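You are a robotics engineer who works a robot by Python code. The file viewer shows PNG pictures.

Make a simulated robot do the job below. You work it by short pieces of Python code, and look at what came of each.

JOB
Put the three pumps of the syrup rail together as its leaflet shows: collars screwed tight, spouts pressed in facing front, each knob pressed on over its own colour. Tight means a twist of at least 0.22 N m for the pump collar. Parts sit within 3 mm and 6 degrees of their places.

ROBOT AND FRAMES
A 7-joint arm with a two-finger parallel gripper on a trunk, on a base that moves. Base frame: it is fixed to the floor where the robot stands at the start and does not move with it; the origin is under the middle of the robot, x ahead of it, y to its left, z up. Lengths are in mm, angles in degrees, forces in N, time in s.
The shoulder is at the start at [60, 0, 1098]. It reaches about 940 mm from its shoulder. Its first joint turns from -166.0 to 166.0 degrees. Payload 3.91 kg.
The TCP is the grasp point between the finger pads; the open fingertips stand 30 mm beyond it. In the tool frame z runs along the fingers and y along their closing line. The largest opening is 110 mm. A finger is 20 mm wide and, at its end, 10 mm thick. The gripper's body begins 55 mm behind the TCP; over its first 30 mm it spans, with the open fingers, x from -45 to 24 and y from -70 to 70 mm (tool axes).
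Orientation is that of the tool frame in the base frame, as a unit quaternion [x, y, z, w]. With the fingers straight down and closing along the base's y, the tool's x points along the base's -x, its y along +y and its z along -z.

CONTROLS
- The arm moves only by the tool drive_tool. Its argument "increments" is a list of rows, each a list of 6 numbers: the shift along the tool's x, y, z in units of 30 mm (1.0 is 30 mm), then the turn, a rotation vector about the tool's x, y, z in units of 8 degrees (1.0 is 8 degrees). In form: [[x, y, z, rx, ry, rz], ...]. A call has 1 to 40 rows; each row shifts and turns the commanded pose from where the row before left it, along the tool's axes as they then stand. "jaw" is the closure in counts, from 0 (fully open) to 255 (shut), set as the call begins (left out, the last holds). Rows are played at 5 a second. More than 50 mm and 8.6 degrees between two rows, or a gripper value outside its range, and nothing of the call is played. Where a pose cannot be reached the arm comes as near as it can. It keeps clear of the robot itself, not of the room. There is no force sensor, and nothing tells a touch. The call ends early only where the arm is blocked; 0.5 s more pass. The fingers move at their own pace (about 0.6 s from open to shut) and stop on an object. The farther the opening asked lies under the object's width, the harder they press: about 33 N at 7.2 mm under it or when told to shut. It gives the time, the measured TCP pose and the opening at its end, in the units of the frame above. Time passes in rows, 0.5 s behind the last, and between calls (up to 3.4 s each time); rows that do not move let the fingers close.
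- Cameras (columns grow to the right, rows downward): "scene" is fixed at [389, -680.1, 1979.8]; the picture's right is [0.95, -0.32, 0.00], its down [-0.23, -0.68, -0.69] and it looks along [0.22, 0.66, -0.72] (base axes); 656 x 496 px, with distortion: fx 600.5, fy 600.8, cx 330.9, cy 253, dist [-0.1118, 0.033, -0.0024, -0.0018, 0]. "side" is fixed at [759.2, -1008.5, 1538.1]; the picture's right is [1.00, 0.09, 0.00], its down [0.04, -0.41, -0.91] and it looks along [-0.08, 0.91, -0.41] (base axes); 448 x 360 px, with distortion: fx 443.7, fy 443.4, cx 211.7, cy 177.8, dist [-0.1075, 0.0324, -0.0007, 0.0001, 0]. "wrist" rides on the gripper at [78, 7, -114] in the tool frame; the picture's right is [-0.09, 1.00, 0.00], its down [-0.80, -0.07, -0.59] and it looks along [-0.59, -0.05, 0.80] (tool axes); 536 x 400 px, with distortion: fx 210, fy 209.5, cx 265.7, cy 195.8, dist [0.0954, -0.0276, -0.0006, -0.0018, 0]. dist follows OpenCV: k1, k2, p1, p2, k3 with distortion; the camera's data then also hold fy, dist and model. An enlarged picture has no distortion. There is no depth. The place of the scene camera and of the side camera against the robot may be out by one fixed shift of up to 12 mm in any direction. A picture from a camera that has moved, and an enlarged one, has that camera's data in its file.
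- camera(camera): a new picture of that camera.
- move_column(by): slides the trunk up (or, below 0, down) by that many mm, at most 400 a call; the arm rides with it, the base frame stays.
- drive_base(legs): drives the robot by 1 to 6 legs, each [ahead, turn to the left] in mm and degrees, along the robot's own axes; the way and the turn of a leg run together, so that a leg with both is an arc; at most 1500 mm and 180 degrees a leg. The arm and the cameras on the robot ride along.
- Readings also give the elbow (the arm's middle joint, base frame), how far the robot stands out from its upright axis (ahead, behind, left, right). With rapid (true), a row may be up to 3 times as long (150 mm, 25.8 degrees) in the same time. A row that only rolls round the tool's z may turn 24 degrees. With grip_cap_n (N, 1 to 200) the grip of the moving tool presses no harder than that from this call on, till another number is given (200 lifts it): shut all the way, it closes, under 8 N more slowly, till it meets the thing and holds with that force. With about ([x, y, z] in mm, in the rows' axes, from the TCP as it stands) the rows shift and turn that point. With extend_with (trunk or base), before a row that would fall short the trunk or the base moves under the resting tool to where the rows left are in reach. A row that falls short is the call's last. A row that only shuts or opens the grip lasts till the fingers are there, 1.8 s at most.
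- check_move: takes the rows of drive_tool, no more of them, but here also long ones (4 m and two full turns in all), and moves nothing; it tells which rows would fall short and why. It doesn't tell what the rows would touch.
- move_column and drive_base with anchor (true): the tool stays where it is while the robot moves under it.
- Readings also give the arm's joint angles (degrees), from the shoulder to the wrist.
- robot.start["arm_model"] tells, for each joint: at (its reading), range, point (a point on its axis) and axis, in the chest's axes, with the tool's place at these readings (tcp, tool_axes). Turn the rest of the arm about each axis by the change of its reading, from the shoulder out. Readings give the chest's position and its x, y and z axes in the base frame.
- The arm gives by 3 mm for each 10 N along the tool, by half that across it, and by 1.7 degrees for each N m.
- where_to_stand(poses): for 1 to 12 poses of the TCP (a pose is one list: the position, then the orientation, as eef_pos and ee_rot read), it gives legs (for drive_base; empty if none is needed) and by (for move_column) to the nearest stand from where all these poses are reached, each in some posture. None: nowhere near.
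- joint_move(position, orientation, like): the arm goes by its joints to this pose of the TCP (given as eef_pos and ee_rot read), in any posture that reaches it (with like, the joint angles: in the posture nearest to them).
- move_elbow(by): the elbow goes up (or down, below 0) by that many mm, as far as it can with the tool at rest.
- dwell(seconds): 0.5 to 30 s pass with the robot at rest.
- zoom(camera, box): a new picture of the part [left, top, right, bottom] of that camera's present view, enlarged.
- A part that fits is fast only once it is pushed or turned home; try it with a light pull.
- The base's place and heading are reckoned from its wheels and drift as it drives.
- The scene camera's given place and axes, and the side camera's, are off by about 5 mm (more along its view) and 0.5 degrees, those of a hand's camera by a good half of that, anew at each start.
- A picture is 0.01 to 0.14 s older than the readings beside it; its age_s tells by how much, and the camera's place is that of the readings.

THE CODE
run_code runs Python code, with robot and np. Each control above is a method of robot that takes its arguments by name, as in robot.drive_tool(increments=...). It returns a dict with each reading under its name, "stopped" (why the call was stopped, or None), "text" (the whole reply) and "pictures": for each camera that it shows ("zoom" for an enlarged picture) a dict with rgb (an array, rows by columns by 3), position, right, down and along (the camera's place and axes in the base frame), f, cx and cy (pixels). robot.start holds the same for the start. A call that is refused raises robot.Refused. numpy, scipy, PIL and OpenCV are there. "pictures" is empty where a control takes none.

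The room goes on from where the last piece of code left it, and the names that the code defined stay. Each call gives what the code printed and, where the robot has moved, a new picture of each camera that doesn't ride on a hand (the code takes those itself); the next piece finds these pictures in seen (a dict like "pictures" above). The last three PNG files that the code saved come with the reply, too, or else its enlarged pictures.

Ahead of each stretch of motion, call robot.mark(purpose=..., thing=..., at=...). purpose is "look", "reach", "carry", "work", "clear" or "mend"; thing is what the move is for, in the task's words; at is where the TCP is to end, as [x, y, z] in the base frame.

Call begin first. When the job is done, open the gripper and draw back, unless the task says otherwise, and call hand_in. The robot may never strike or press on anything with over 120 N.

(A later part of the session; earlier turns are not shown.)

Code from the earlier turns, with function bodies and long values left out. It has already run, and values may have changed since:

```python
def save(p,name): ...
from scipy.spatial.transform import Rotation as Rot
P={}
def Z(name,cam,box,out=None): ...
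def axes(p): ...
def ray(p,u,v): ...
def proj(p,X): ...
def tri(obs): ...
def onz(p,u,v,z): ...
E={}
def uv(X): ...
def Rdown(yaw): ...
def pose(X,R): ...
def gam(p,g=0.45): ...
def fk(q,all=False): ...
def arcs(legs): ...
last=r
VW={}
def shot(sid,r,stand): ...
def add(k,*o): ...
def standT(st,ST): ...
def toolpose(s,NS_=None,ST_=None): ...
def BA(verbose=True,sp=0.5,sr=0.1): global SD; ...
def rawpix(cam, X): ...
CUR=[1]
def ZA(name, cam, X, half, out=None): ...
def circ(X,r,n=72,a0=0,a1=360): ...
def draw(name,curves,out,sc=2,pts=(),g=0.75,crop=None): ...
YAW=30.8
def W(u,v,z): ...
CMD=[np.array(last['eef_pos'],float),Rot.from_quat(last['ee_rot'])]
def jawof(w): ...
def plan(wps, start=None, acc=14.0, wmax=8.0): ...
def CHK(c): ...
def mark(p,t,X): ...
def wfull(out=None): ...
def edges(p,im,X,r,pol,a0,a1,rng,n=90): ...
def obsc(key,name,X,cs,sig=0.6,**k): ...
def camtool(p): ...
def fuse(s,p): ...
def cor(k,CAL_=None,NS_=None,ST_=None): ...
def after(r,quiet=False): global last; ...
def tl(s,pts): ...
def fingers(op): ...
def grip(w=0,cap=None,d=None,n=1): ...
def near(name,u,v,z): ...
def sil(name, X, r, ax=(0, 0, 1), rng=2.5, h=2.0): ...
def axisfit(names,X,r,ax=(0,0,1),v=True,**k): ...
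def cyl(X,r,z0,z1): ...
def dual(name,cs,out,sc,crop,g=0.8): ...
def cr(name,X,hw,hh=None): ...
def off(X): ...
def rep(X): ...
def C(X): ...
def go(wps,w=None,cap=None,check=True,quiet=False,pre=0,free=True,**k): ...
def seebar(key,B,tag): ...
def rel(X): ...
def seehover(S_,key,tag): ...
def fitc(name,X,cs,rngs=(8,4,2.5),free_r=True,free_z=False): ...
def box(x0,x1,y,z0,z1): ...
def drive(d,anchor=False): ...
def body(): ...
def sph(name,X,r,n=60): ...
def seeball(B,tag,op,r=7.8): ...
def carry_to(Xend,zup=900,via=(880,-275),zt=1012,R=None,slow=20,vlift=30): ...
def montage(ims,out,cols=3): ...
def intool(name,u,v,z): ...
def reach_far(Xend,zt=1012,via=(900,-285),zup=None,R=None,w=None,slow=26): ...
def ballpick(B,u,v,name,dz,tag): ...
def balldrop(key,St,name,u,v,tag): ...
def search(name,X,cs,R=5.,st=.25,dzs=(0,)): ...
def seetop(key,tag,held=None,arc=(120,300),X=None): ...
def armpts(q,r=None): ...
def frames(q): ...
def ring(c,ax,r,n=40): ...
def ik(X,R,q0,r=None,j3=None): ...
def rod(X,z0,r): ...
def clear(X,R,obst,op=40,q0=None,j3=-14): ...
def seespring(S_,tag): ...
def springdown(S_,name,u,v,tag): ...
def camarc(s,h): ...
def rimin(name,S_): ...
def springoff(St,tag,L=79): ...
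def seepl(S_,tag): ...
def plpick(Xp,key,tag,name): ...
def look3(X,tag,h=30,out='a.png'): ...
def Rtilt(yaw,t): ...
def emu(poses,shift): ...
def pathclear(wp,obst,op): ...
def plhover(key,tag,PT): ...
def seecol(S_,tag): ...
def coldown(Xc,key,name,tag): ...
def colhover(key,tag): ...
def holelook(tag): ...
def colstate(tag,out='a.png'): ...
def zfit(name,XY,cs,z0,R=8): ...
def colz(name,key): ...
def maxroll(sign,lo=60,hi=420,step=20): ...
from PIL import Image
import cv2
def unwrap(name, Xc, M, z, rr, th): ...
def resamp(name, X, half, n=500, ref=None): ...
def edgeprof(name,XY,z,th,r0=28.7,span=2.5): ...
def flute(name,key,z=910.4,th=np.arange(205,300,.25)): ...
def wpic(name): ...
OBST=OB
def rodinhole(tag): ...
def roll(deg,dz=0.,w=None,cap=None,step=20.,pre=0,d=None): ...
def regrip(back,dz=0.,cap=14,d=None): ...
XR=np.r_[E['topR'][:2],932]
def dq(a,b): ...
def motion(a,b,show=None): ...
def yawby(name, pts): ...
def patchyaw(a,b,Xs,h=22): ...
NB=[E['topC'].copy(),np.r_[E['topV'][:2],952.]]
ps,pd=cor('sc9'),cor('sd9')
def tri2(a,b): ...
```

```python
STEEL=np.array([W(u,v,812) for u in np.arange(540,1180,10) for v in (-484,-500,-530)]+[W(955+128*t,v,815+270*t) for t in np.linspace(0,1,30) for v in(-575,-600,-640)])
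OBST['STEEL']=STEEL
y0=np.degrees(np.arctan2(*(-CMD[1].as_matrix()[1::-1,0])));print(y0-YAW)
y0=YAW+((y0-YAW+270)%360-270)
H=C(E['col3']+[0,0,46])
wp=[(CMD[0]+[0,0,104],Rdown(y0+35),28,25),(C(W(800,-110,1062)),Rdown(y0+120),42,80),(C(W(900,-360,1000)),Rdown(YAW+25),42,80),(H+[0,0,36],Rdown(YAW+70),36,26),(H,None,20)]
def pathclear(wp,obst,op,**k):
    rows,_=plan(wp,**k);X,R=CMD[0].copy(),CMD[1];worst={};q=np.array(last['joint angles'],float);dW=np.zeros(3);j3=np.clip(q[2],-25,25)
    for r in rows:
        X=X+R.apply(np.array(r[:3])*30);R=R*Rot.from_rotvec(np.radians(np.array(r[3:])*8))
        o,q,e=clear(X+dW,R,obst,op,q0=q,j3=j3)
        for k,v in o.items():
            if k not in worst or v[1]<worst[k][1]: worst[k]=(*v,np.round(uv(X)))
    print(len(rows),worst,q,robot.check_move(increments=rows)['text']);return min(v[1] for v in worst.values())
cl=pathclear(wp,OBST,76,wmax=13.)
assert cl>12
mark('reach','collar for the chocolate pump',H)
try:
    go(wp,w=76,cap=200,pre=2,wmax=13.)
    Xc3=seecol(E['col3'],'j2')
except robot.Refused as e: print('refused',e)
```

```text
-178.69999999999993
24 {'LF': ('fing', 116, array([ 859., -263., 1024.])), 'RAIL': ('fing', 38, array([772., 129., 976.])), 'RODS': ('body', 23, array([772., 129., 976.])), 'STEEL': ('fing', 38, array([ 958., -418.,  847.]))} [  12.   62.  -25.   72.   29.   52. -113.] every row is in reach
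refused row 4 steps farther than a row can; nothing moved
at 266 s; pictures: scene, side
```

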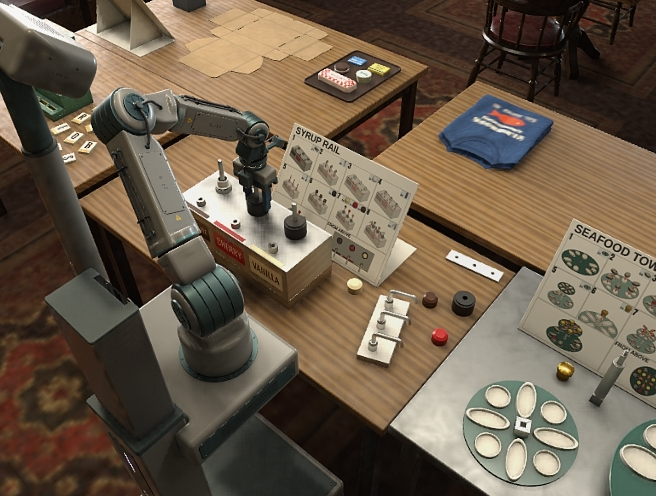

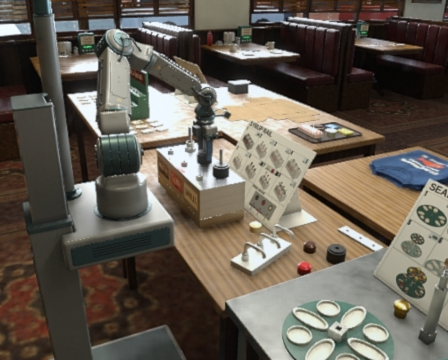

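```python
wp=[(CMD[0]+[0,0,104],Rdown(y0+42),28,25),(C(W(800,-110,1062)),Rdown(y0+124),42,80),(C(W(900,-360,1000)),Rdown(YAW+22),42,80),(H+[0,0,36],Rdown(YAW+62),36,26),(H,Rdown(YAW+70),20)]
cl=pathclear(wp,OBST,76,wmax=8.3)
assert cl>12
go(wp,w=76,cap=200,pre=2,wmax=8.3)
Xc3=seecol(E['col3'],'j2')
```

```text
33 {'LF': ('fing', 116, array([ 861., -268., 1023.])), 'RAIL': ('fing', 34, array([772., 129., 972.])), 'RODS': ('body', 18, array([772., 129., 972.])), 'STEEL': ('fing', 38, array([ 958., -418.,  847.]))} [  12.   62.  -25.   72.   29.   52. -113.] every row is in reach
shot 126 t 273.4 None pos [1036.8  132.3  842.6] uv [ 958.3 -417.2  842.6] err [-0.5  1.  -4.4] e-c [-0.8  0.4  0.9] rot [-0.1   0.33 -0.37] open 76.2 q [19.1, 60.9, -11.3, 71.5, 13.1, 49.1, -103.7] chest z 1098.1
collar [1038.54  133.23  800.08] [0.469 0.178 0.   ] in tool [ 1.581 -0.321 42.494] by size [ 1.952 -0.278 41.612]
at 273 s; pictures: scene, side, a.png
```

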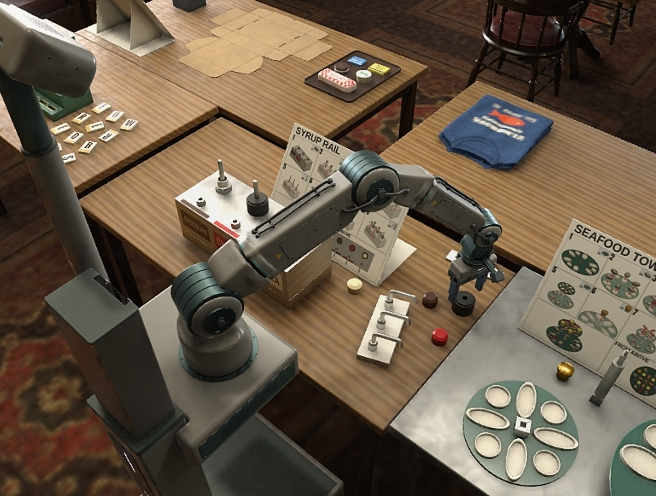

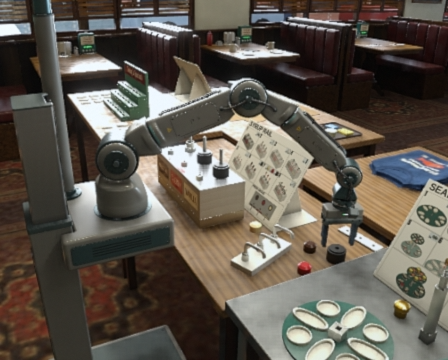

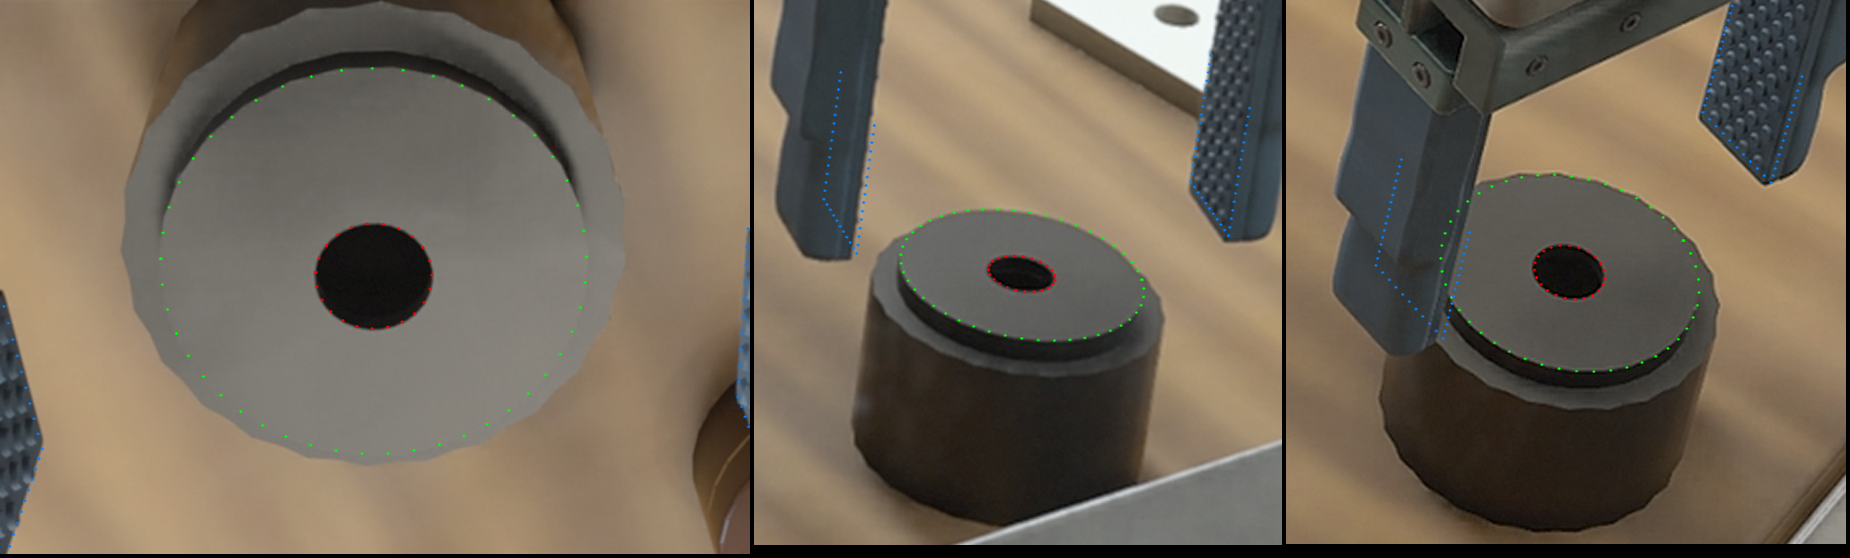

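```python
SPm=W(765,-330,815)
ZA('spS','scene',SPm,120);ZA('spD','side',SPm,120)
wfull('b.png')
for k in('kC','kR'):
    try: ZA(k+'w126','wrist',E[k],32)
    except Exception as e: print(k,e)
mark('reach','collar for the chocolate pump',C(E['col3']+[0,0,9]))
st=coldown(Xc3+[0,0,.4],'col3','j2w','j3');print(st)
```

```text
shot 127 t 274.5 None pos [1037.7  129.6  810.1] uv [ 957.7 -420.   810.1] err [-0.  -0.5 -3.8] e-c [-1.   1.7  1.1] rot [ 0.01  0.27 -0.51] open 76.2 q [19.8, 64.4, -10.7, 70.0, 13.1, 47.0, -103.7] chest z 1098.1
collar [1038.23   131.164  800.48 ] [-0.31  -2.067  0.   ] in tool [0.725 0.99  9.67 ] by size [ 0.301  0.948 10.377]
[0.725 0.99  9.67 ]
at 274 s; pictures: scene, side, b.png, a.png
```

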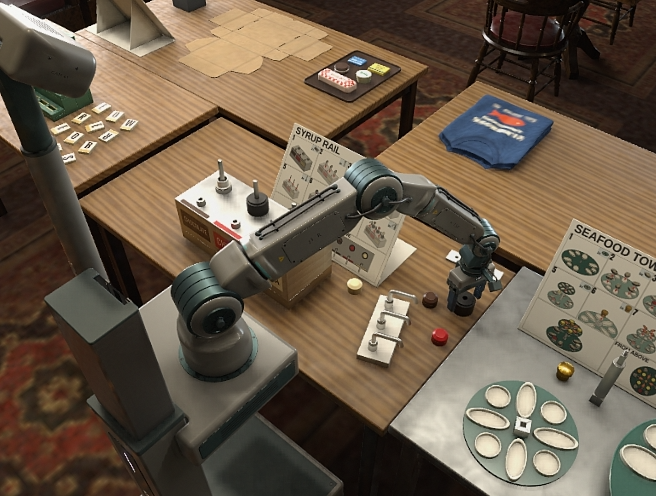

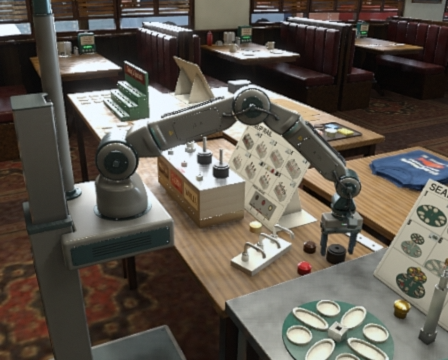

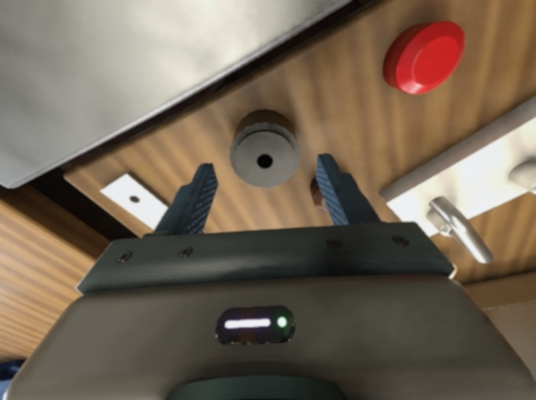

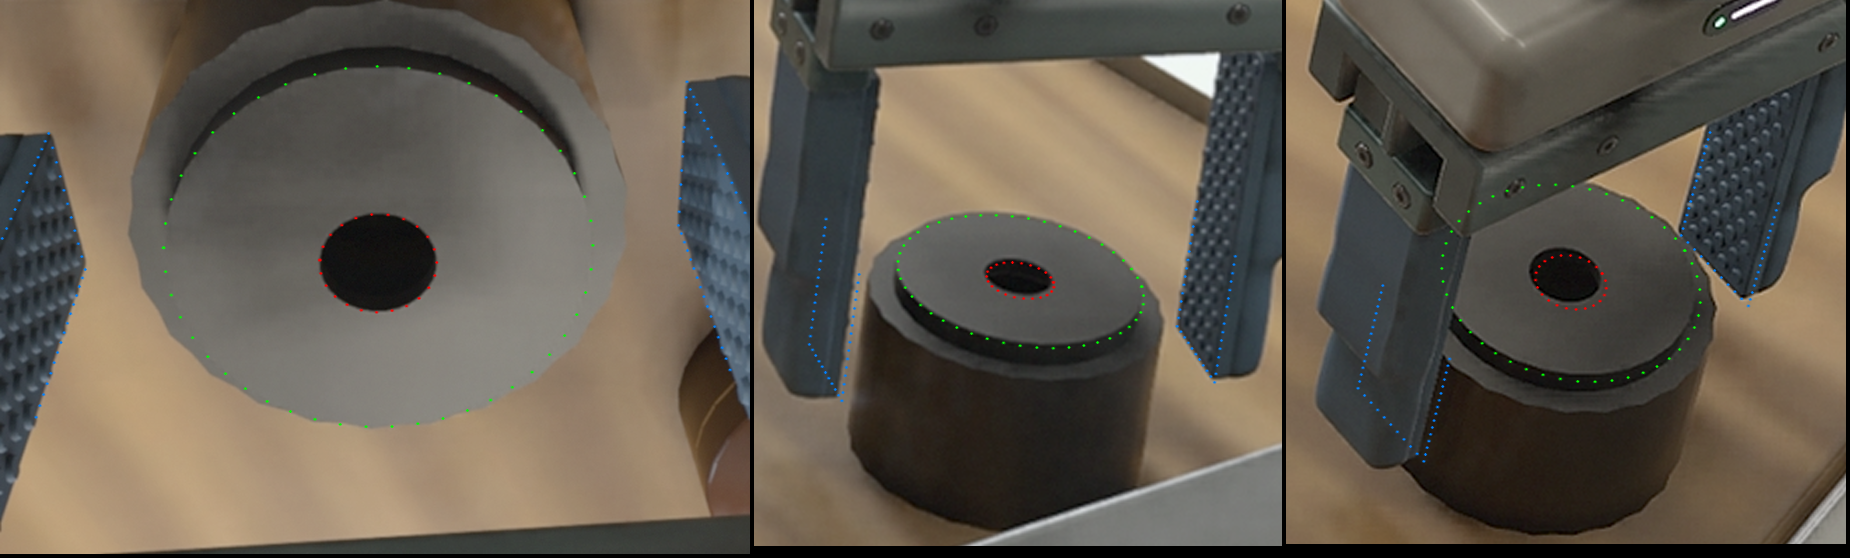

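```python
op=grip(0,cap=20,d=[.3,.5,.3],n=1);assert 52<op<60
HC=C(E['topC']+[0,0,119.7])+[0,0,2];print(HC)
wp=[(CMD[0]+[0,0,60],None,30,25),(C(W(860,-300,1062)),Rdown(YAW+118),45,90),(C(W(775,120,1094)),Rdown(YAW+192),45,60),(HC+[0,0,14],Rdown(YAW+218),34,12),(HC,None,14)]
cl=pathclear(wp,OBST,57);assert cl>15
rows,_=plan(wp);X,R=CMD[0].copy(),CMD[1]
for r in rows:
    X=X+R.apply(np.array(r[:3])*30);R=R*Rot.from_rotvec(np.radians(np.array(r[3:])*8));u_=uv(X);print(np.round(u_),end=' ')
    if -60<u_[1]<200: assert u_[2]>1074
mark('carry','collar for the chocolate pump',HC)
go(wp)
St,Xc=colhover('topC','j5')
```

```text
shot 128 t 275.8 None pos [1037.9  129.5  810.6] uv [ 957.9 -420.2  810.6] err [ 0.6 -0.2 -3. ] e-c [-0.9  1.5  0.5] rot [-0.    0.3  -0.11] open 55.4 q [19.9, 64.4, -10.5, 69.9, 13.0, 47.1, -103.9] chest z 1098.1
[ 529.166  623.495 1066.152]
25 {'LF': ('fing', 124, array([ 864., -291., 1046.])), 'RAIL': ('fing', 128, array([ 774.,  265., 1066.])), 'RODS': ('fing', 35, array([ 774.,  265., 1066.])), 'STEEL': ('fing', 40, array([ 957., -420.,  828.]))} [ -54.   32.  -10.   87.    6.   62. -177.] every row is in reach
[ 957. -420.  828.] [ 957. -420.  855.] [ 952. -414.  881.] [ 939. -397.  910.] [ 923. -378.  940.] [ 907. -359.  970.] [ 891. -340. 1000.] [ 876. -318. 1026.] [ 864. -291. 1046.] [ 851. -256. 1061.] [ 841. -216. 1069.] [ 833. -174. 1072.] [ 824. -131. 1075.] [ 816.  -89. 1078.] [ 808.  -46. 1081.] [ 799.   -4. 1084.] [ 791.   38. 1087.] [ 783.   81. 1090.] [ 778.  119. 1090.] [ 775.  152. 1090.] [ 774.  184. 1087.] [ 774.  217. 1084.] [ 774.  247. 1082.] [ 774.  264. 1077.] [ 774.  265. 1066.] shot 129 t 281.3 None pos [ 532.3  625.4 1064.5] uv [ 777.5  264.6 1064.5] err [ 3.2  1.9 -1.7] e-c [ 0.9  0.5 -0.3] rot [-0.09  0.48 -0.32] open 55.4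 q [-26.8, 35.0, 29.3, 85.8, -17.7, 64.0, -158.8] chest z 1097.9
topC [527.932 620.407 945.569] (243, 0.42) d [-0.368 -3.408  0.   ] in tool [ -5.646  -0.609 118.917]
collar in tool [-0.267  0.176  9.864] collar - barrel [  3.59    4.897 109.02 ]
at 281 s; pictures: scene, side, a.png
```

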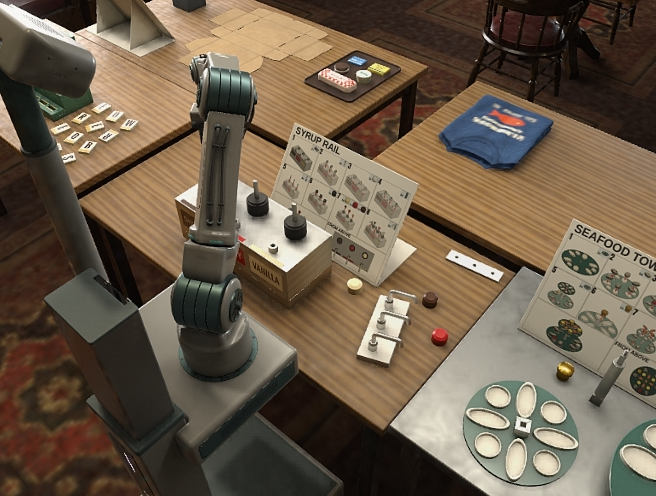

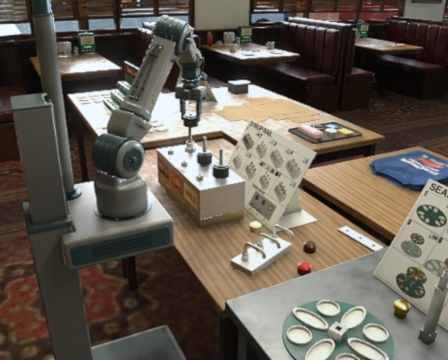

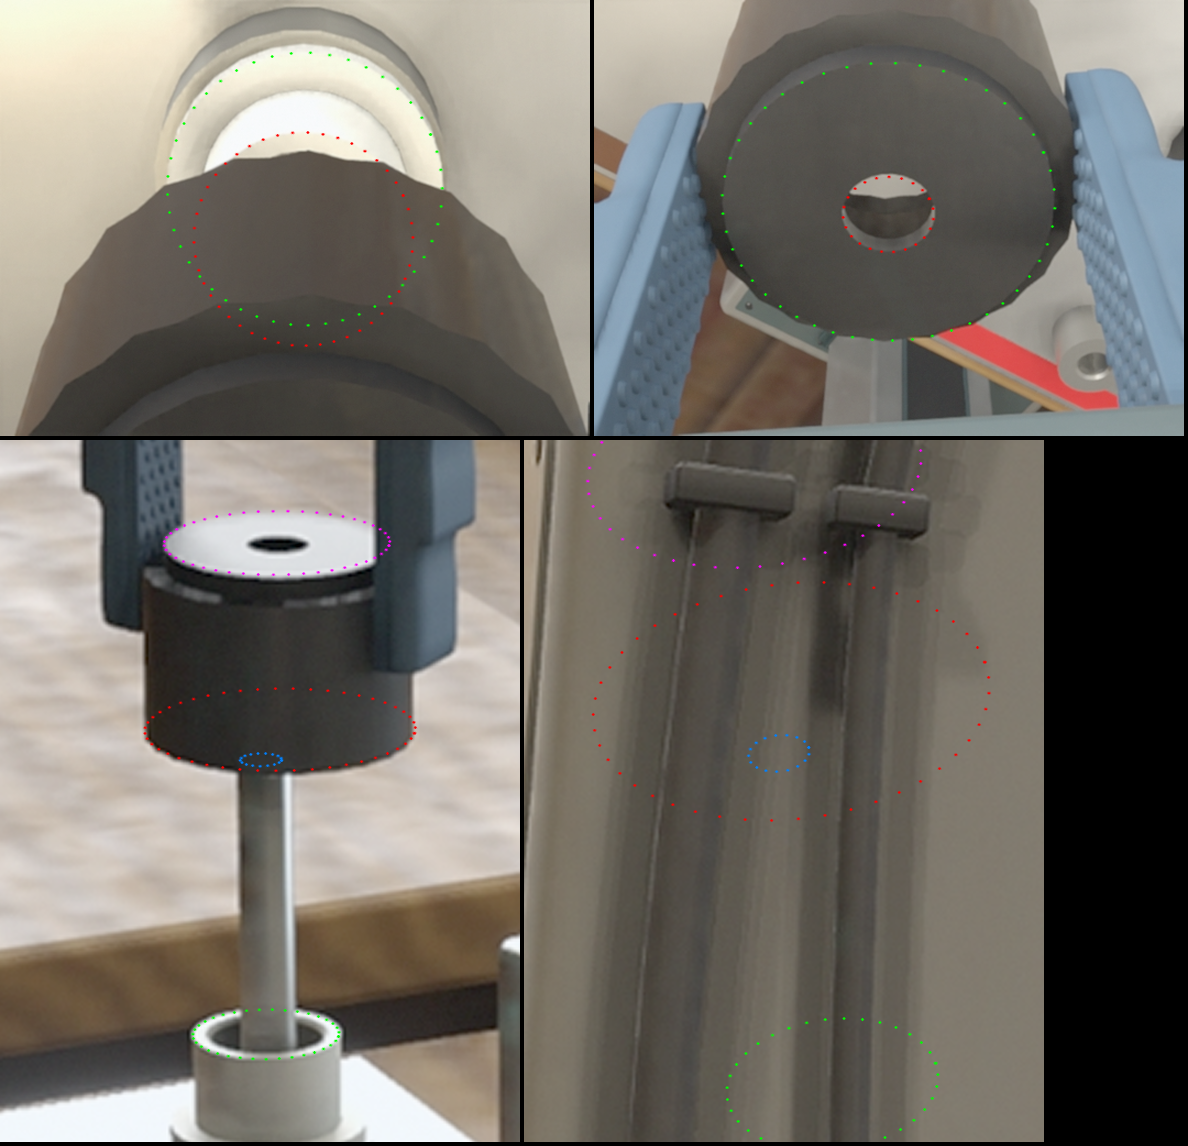

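```python
T,M=toolpose(CUR[0]);arc=camarc(CUR[0],50)
def fitb(n,S0,s):
    T,M=toolpose(s);arc=camarc(s,50);o=[]
    for cs in([(21.3,-20,0,*arc)],[(15.9,-20,0,*camarc(s,35))]):
        a=fitc(n,search(n,S0,cs,R=2,st=.25),cs,rngs=(2,1.5),free_r=False);o.append(a[0]);print(n,cs[0][:2],M.T@(a[0]-T),a[2])
    return o
a=fitb('j5w',St+M@[1,0,0],129);b=fitb('k5w',np.array([596.3,507,945.77]),112)
montage([draw('j5w',[circ(a[0],15.9,48),circ(a[0]-[0,0,20],21.3,48),circ(a[0]-[0,0,20],15.9,48)],None,sc=3,crop=cr('j5w',a[0]-[0,0,12],150,120),g=2.5),draw('k5w',[circ(b[0],15.9,48),circ(b[0]-[0,0,20],21.3,48),circ(b[0]-[0,0,20],15.9,48)],None,sc=3,crop=cr('k5w',b[0]-[0,0,12],150,120),g=2.5)],'a.png')
```

```text
j5w (21.3, -20) [ -4.565  -0.488 118.916] (90, 0.1)
j5w (15.9, -20) [ -5.777  -0.756 118.923] (90, 0.07)
k5w (21.3, -20) [  0.117   1.481 118.428] (73, 0.39)
k5w (15.9, -20) [ -1.119   1.655 118.426] (90, 0.14)
at 281 s; pictures: a.png
```

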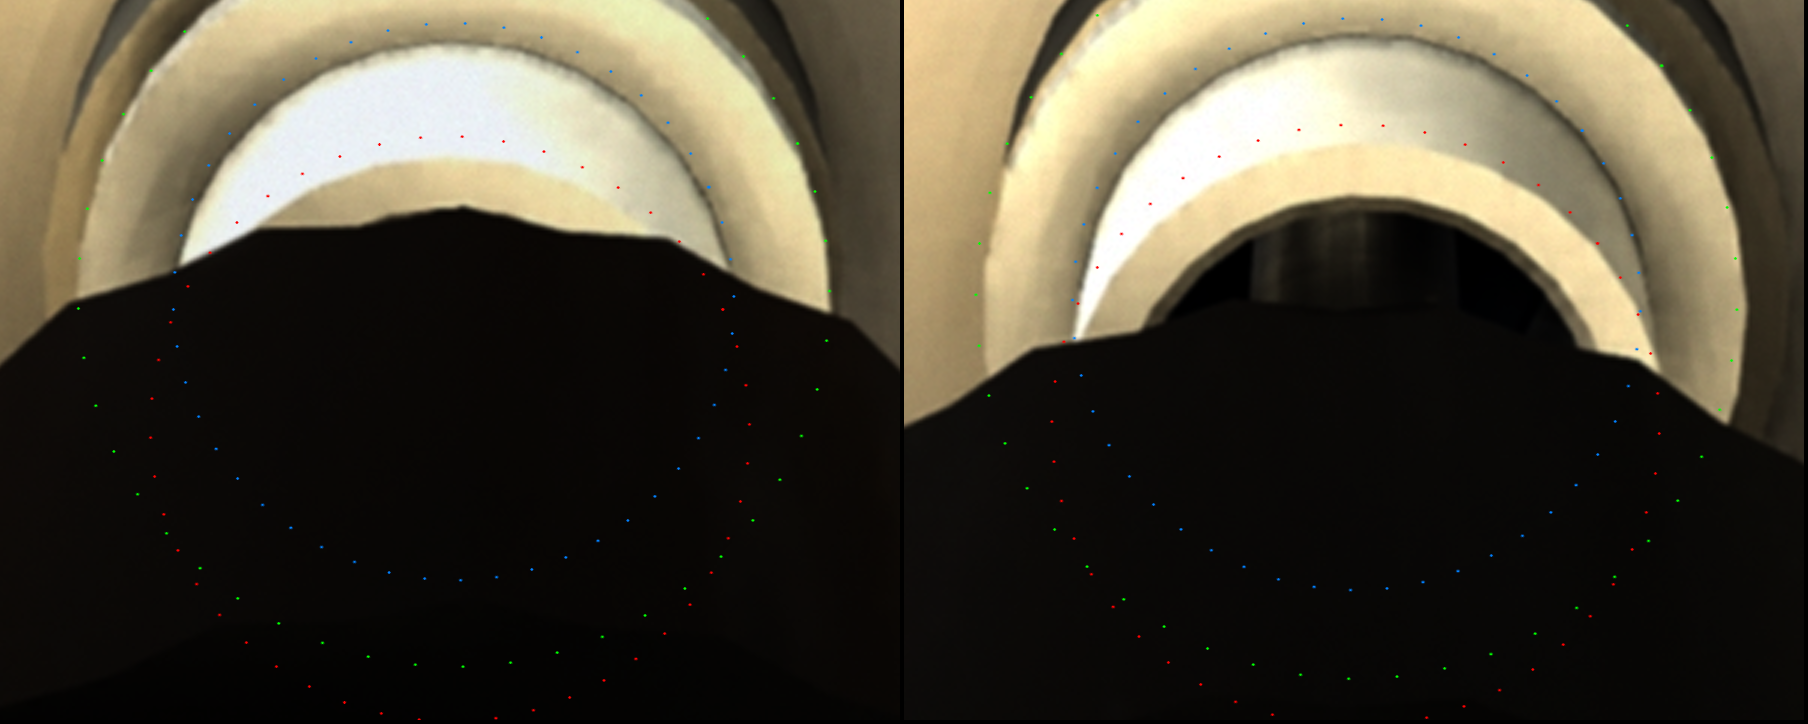

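```python
d=CMD[1].apply([-4.3,-.55,0]);G=CMD[0]+d+[0,0,-38.5]
mark('carry','collar for the chocolate pump',G)
go([(CMD[0]+d+[0,0,-10],None,12,4),(G,None,14)])
holelook('j6');montage([rodinhole('j6'),draw('j6d',[],None,sc=4,crop=cr('j6d',toolpose(CUR[0])[0]-[0,0,30],100),g=.6)],'a.png')
```

```text
shot 130 t 282.4 None pos [ 529.6  621.9 1024.7] uv [ 773.3  263.1 1024.7] err [ 2.5  2.2 -3. ] e-c [-1. -1. -1.] rot [-0.1   0.51 -0.3 ] open 55.4 q [-27.1, 36.9, 28.7, 89.6, -19.2, 58.6, -157.2] chest z 1097.9
130 collar [ 528.697  621.686 1014.513] [-0.412  0.139 10.175] cmd [ 527.098  619.685 1027.652]
at 282 s; pictures: scene, side, a.png
```

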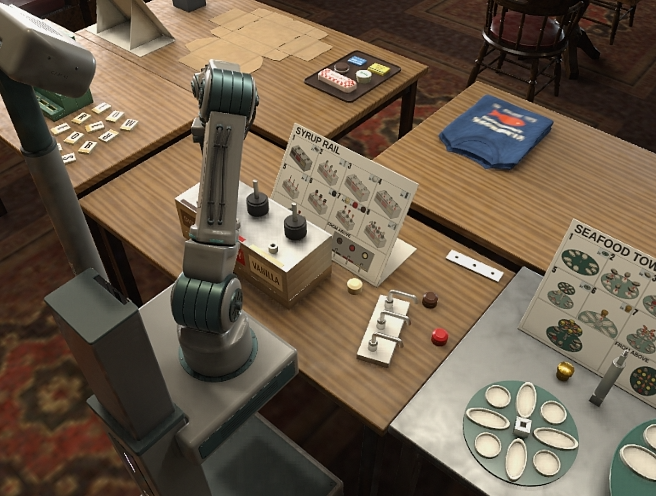

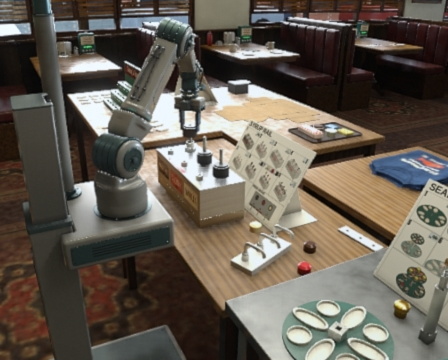

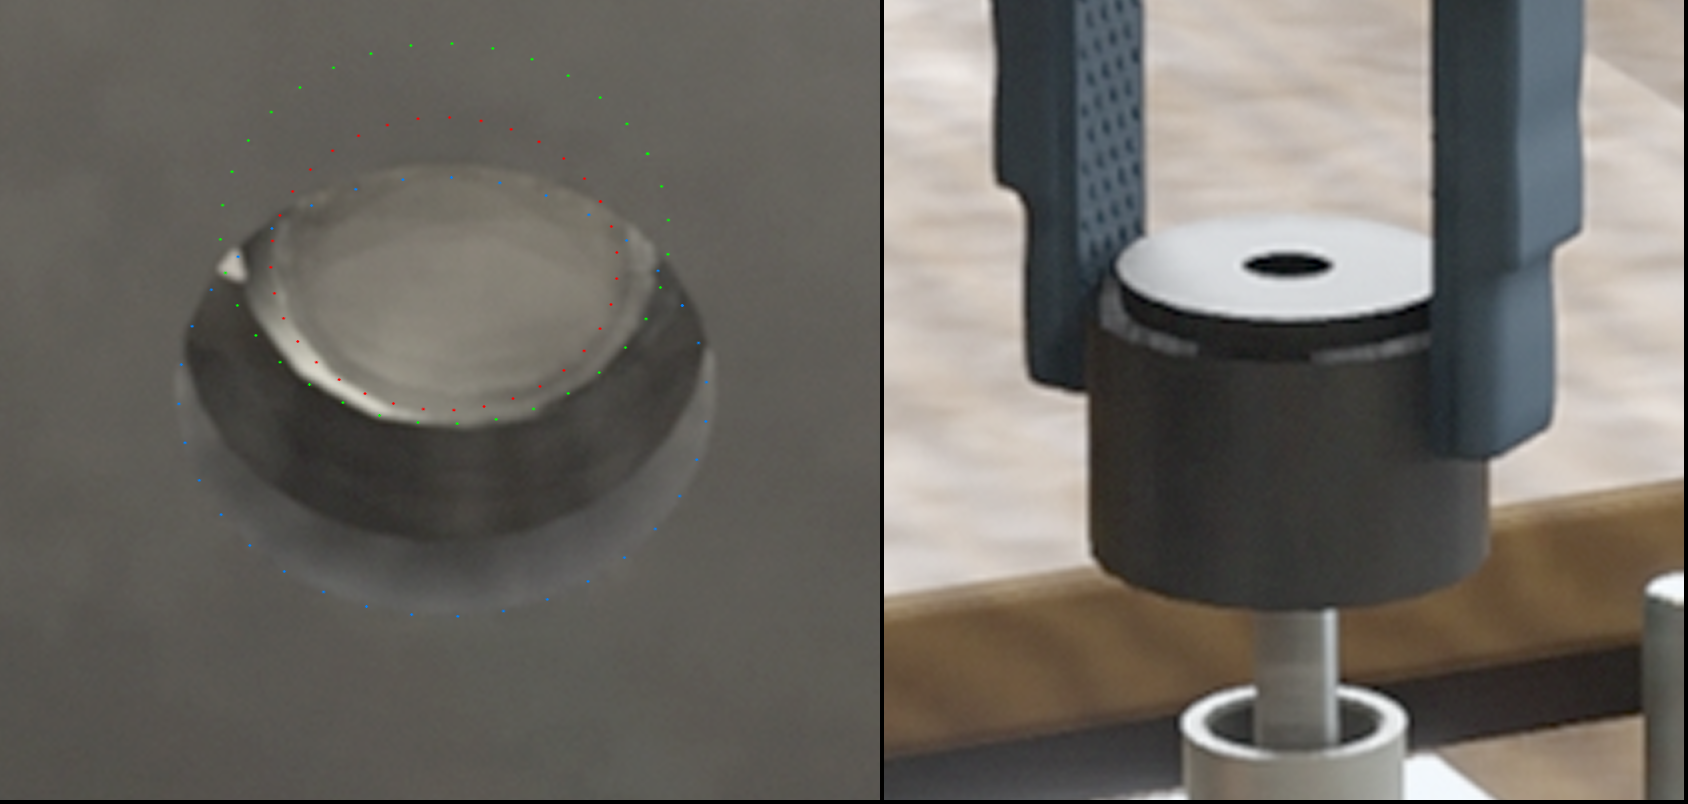

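```python
G=CMD[0]+CMD[1].apply([0,.15,0]);G[2]=967.5
mark('carry','collar for the chocolate pump',np.r_[528.5,621.7,971])
go([(np.r_[G[:2],1012],None,9,3),(G+[0,0,12],None,14,3),(G,None,6)],free=False)
colstate('j8');print(colz('j8d','C'),maxroll(1,lo=340,hi=440))
```

```text
shot 131 t 284.1 None pos [528.7 620.6 972.2] uv [772.  262.4 972.2] err [1.5 1.  4.7] e-c [-0.5  2.1  0.4] rot [ 0.29  0.32 -0.38] open 54.6 q [-29.2, 40.5, 25.4, 92.3, -20.4, 51.6, -156.2] chest z 1098.4
collar in tool [ 0.233 -0.008 10.462] world [527.976 621.157 961.718]
400 would fall short: row 20 (row 20: joint 7 at its end (1 is at the shoulder); short by 1.0 mm and 7.0 degrees; another posture of the arm reaches the last pose; 
(np.float64(918.8), np.float64(959.7)) 390
at 284 s; pictures: scene, side, a.png
```

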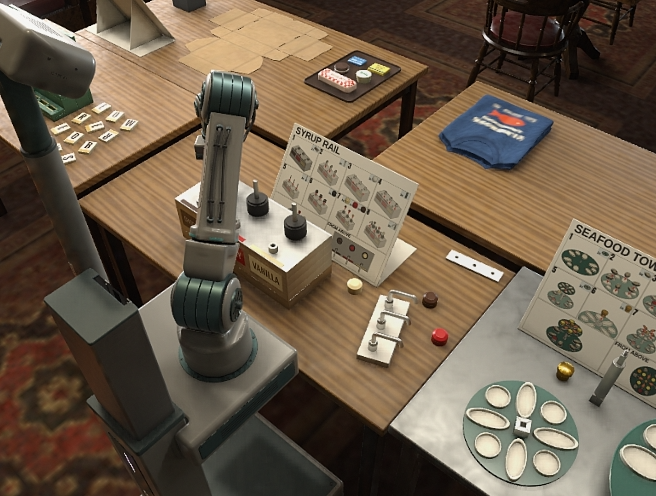

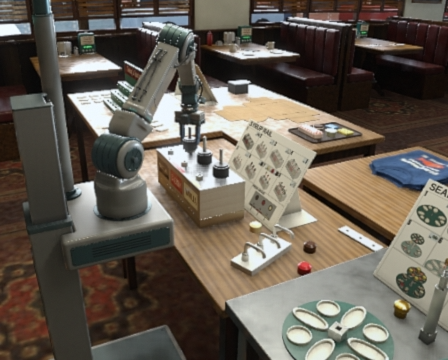

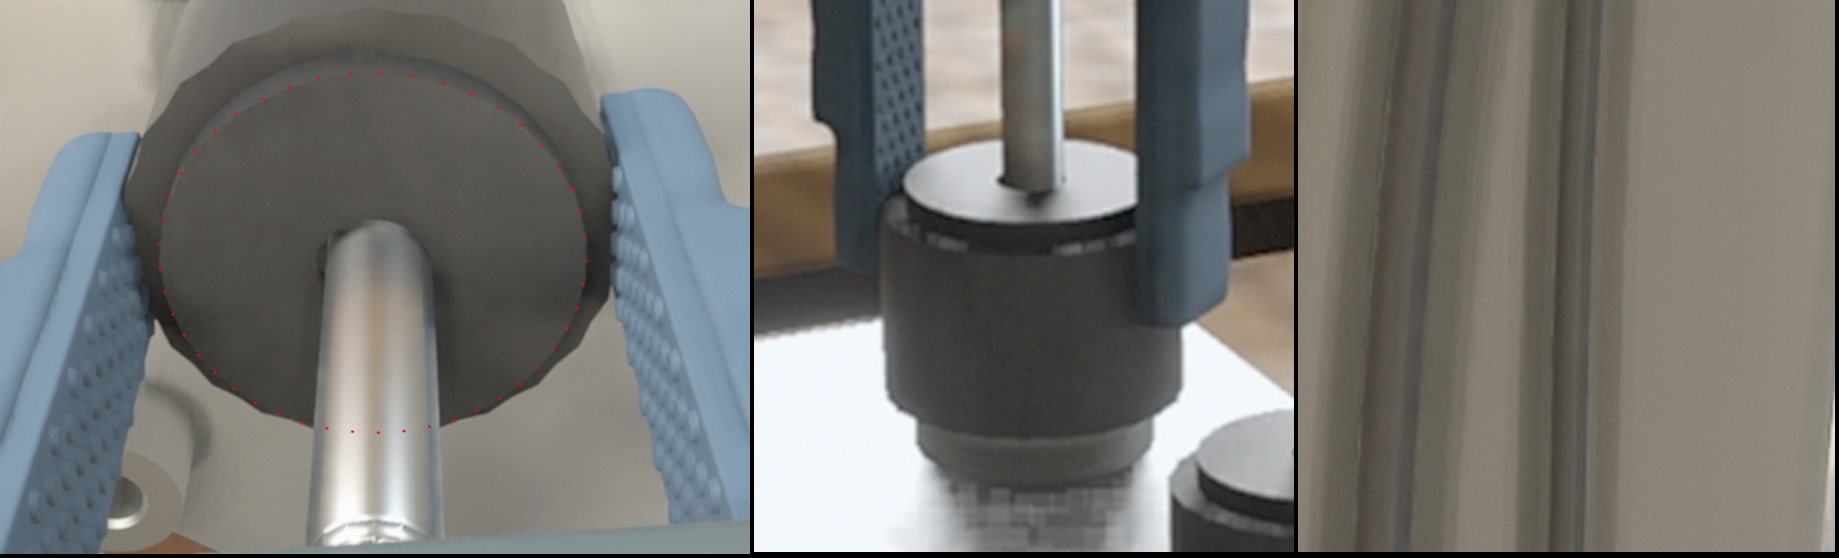

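```python
mark('work','collar of the chocolate pump',[528.3,621.3,968.5])
roll(362,dz=0.5,step=21)
colstate('j9');print(colz('j9d','C'),flute('j9s','C',z=916.4,th=np.arange(205,290,.25))[1:])
```

```text
shot 132 t 288.3 None pos [529.2 621.2 968.3] uv [772.6 262.7 968.3] err [1.9 1.6 1.3] e-c [-0.3 -0.4  0.8] rot [ 0.1  -0.13  0.15] open 54.2 q [-83.3, 53.4, -57.9, 92.4, 49.7, 62.9, 155.0] chest z 1099.3
collar in tool [-0.016  0.135 10.206] world [528.524 621.4   958.081]
(np.float64(906.95), np.float64(957.15)) (5.14, 0.377, 29.635)
at 288 s; pictures: scene, side, a.png
```

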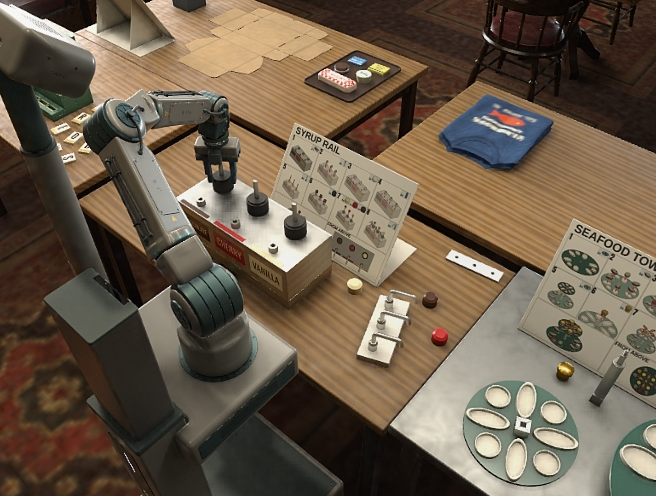

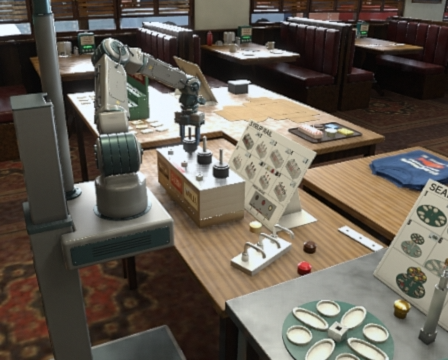

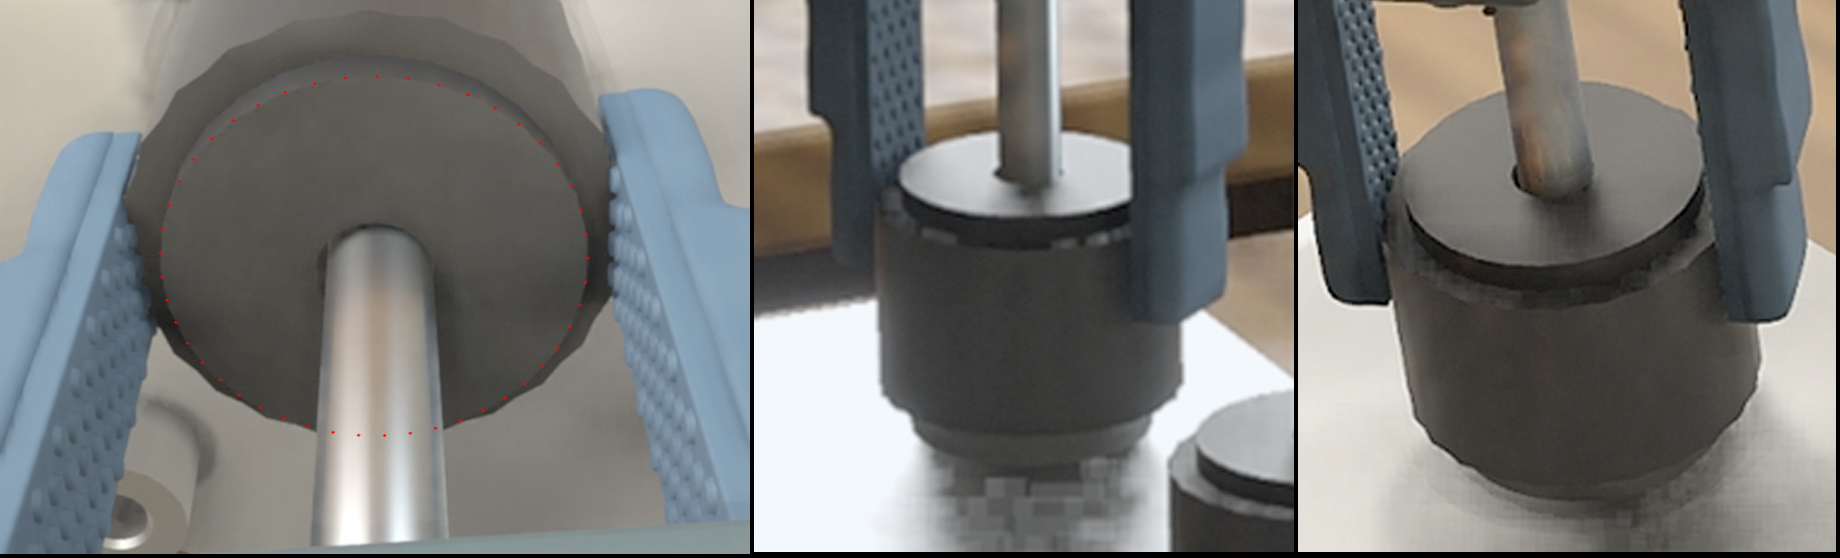

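```python
mark('work','collar of the chocolate pump',[528.3,621.3,964.5])
regrip(372,dz=-2.5,cap=14)
roll(370,dz=3.05,step=21)
colstate('j10');print(colz('j10d','C'))
```

```text
shot 133 t 292.6 None pos [529.7 621.6 967.8] uv [773.3 262.8 967.8] err [ 2.5  2.  -1.7] e-c [-0.6 -0.3  1.7] rot [-0.13  0.09  0.21] open 68.1 q [-27.9, 41.5, 27.6, 92.1, -22.7, 52.2, -165.1] chest z 1097.3
shot 134 t 294.2 None pos [529.4 622.2 968. ] uv [773.4 263.4 968. ] err [ 2.2  2.6 -1.5] e-c [-0.5 -0.7  0.7] rot [-0.17  0.03 -0.2 ] open 56.9 q [-28.0, 41.5, 27.5, 92.0, -22.7, 52.3, -164.7] chest z 1097.3
shot 135 t 298.4 None pos [529.1 621.7 964.7] uv [772.8 263.1 964.7] err [ 1.9  2.  -1.7] e-c [-0.4  0.5  0.7] rot [ 0.02  0.04 -0.36] open 56.9 q [-82.8, 53.1, -56.9, 92.5, 49.2, 62.3, 153.7] chest z 1097.6
collar in tool [-0.801  0.108  9.238] world [528.139 621.13  955.501]
(np.float64(906.3), np.float64(954.25))
at 298 s; pictures: scene, side, a.png
```

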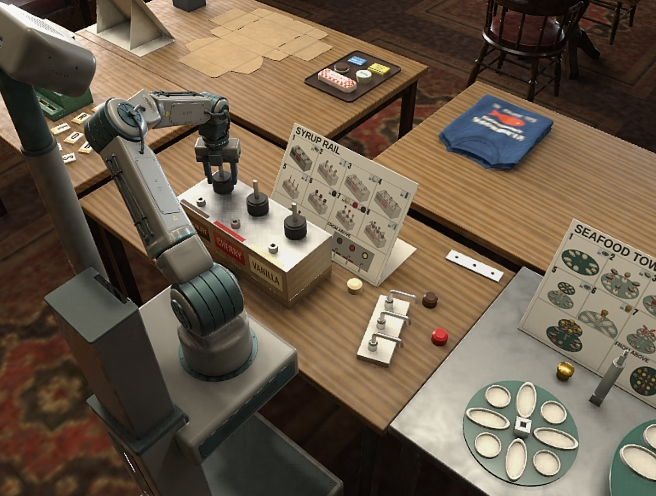

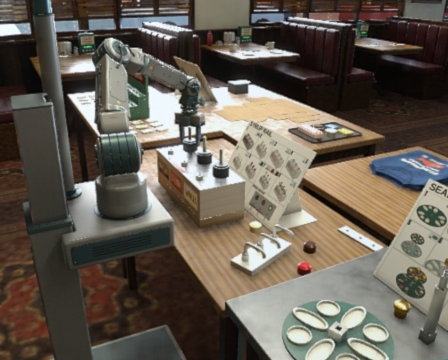

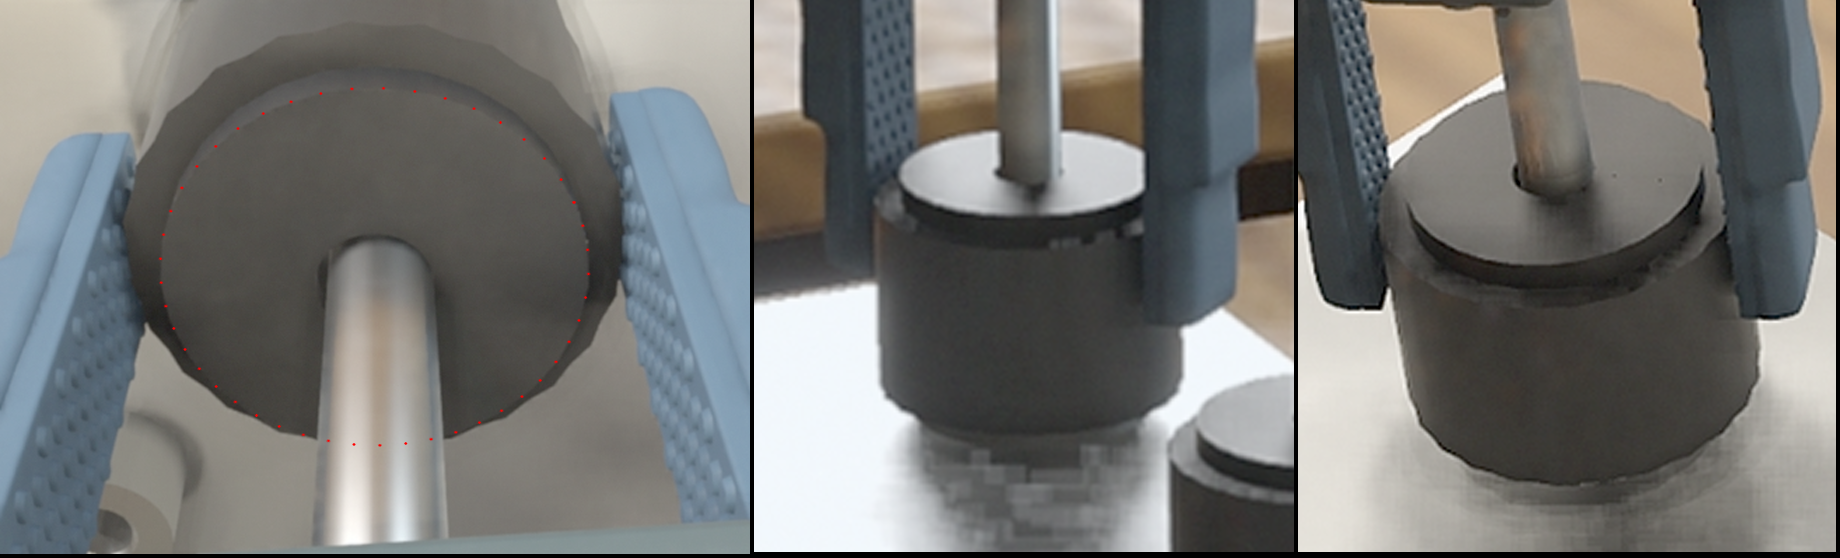

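```python
mark('work','collar of the chocolate pump',[528.3,621.3,961.5])
regrip(380,dz=0,cap=14)
roll(380,dz=3.0,step=21)
colstate('j12');print(colz('j12d','C'),flute('j12s','C',th=np.arange(205,290,.25))[1:],last["joints allow a turn about the tool's z of"])
```

```text
shot 136 t 302.9 None pos [528.2 619.6 964.6] uv [770.9 261.8 964.6] err [ 0.9 -0.  -1.9] e-c [-0.2  0.4  0.2] rot [-0.18  0.1  -0.1 ] open 67.9 q [-23.4, 43.2, 34.4, 92.7, -28.8, 53.3, -170.4] chest z 1096.9
shot 137 t 304.0 None pos [529.1 619.3 964.4] uv [771.6 261.1 964.4] err [ 1.9 -0.3 -2. ] e-c [-1.5  1.2 -0.1] rot [-0.17  0.1  -0.34] open 56.3 q [-23.5, 43.3, 34.3, 92.6, -28.7, 53.3, -170.2] chest z 1096.8
shot 138 t 308.4 None pos [528.2 621.8 961.2] uv [772.  263.7 961.2] err [ 0.9  2.1 -2.2] e-c [-0.3  0.6 -1.5] rot [0.05 0.03 0.84] open 56.4 q [-79.9, 50.1, -51.0, 92.7, 44.0, 59.0, 155.8] chest z 1097.2
collar in tool [ 0.463  0.226 10.087] world [527.747 622.386 951.155]
(np.float64(910.1), np.float64(951.4)) (7.17, 0.218, 29.766) [20.0, -360.0]
at 308 s; pictures: scene, side, a.png
```

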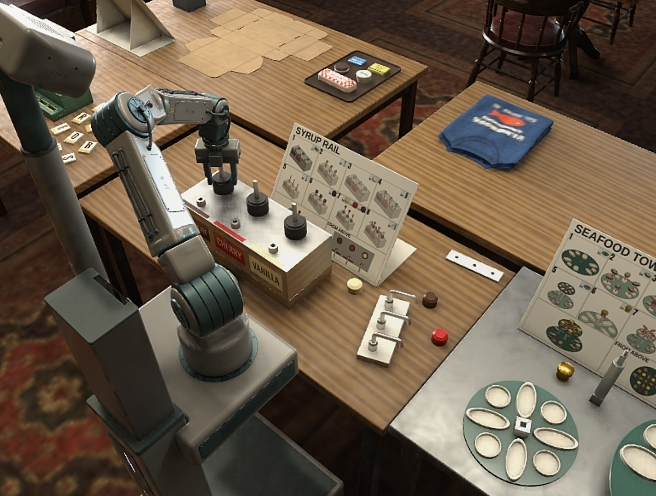

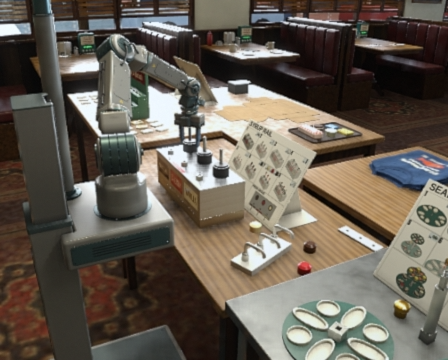

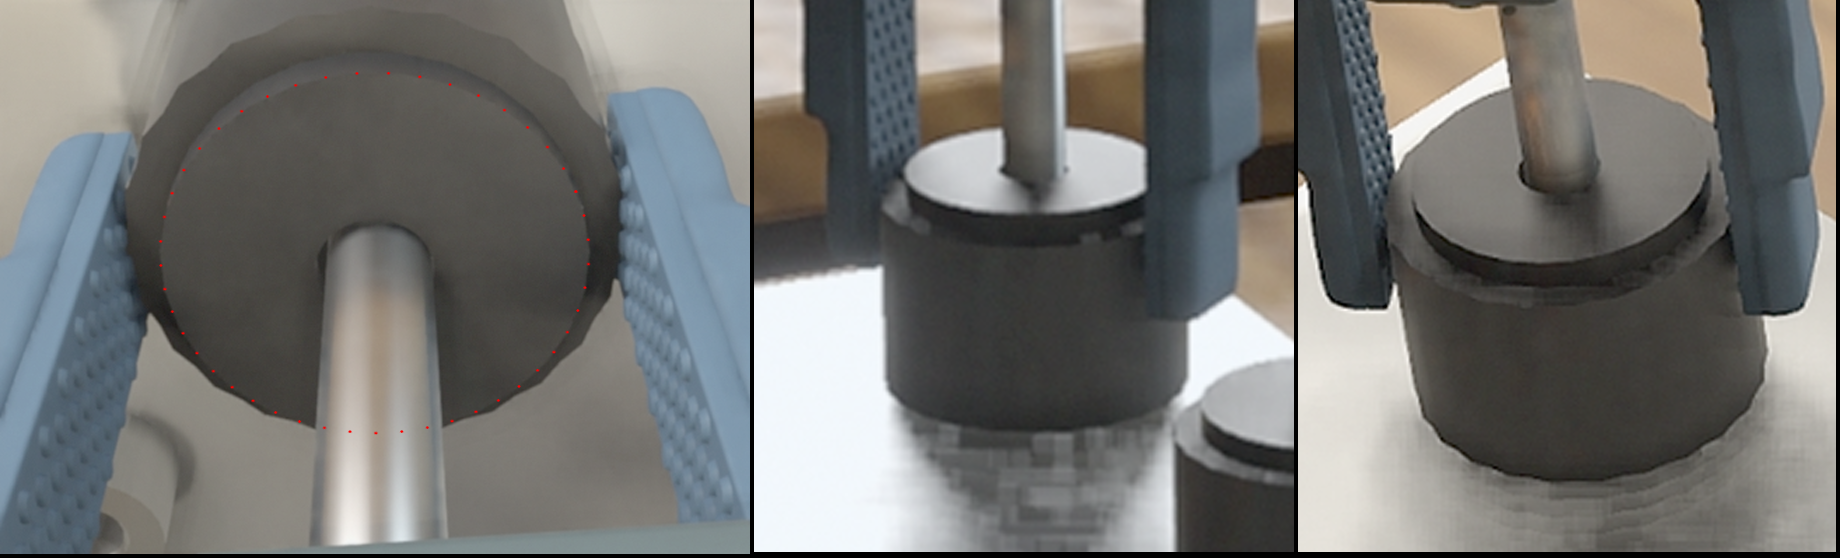

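```python
wpic('t6')
roll(2.,w=0,cap=200,pre=1)
wpic('t7');print(dq(CUR[0]-1,CUR[0]))
NB2=[np.r_[528,621.5,952.],np.r_[E['topR'][:2],952.]];print(patchyaw('t6','t7',NB2))
XC=np.r_[E['topC'][:2],932];ZA('j13s','scene',XC,45);print(flute('j13s','C',th=np.arange(205,290,.25))[1:])
for k in('kC','kR','kV'):
    ZA(k+'S','scene',E[k]-[0,0,12],30);ZA(k+'D','side',E[k]-[0,0,12],30)
montage([draw(k+c,[circ(E[k],12.4,24),circ(E[k]-[0,0,26.5],19.6,36)],None,sc=2.2 if c=='S' else 3,crop=cr(k+c,E[k]-[0,0,12],130 if c=='S' else 95),g=.7) for c in 'SD' for k in('kC','kR','kV')],'a.png',3)
```

```text
shot 139 t 309.2 None pos [528.8 621.5 961. ] uv [772.4 263.1 961. ] err [ 1.6  1.8 -2.5] e-c [-1.6  1.3 -0.9] rot [ 0.14 -0.06  0.88] open 55.8 q [-80.0, 50.2, -51.2, 92.7, 44.3, 59.1, 157.5] chest z 1097.1
[0.09 0.04 1.88]
(0.07, [[-0.16, 0.0], [0.03, 0.0]])
(5.54, 0.188, 29.895)
at 309 s; pictures: scene, side, a.png
```

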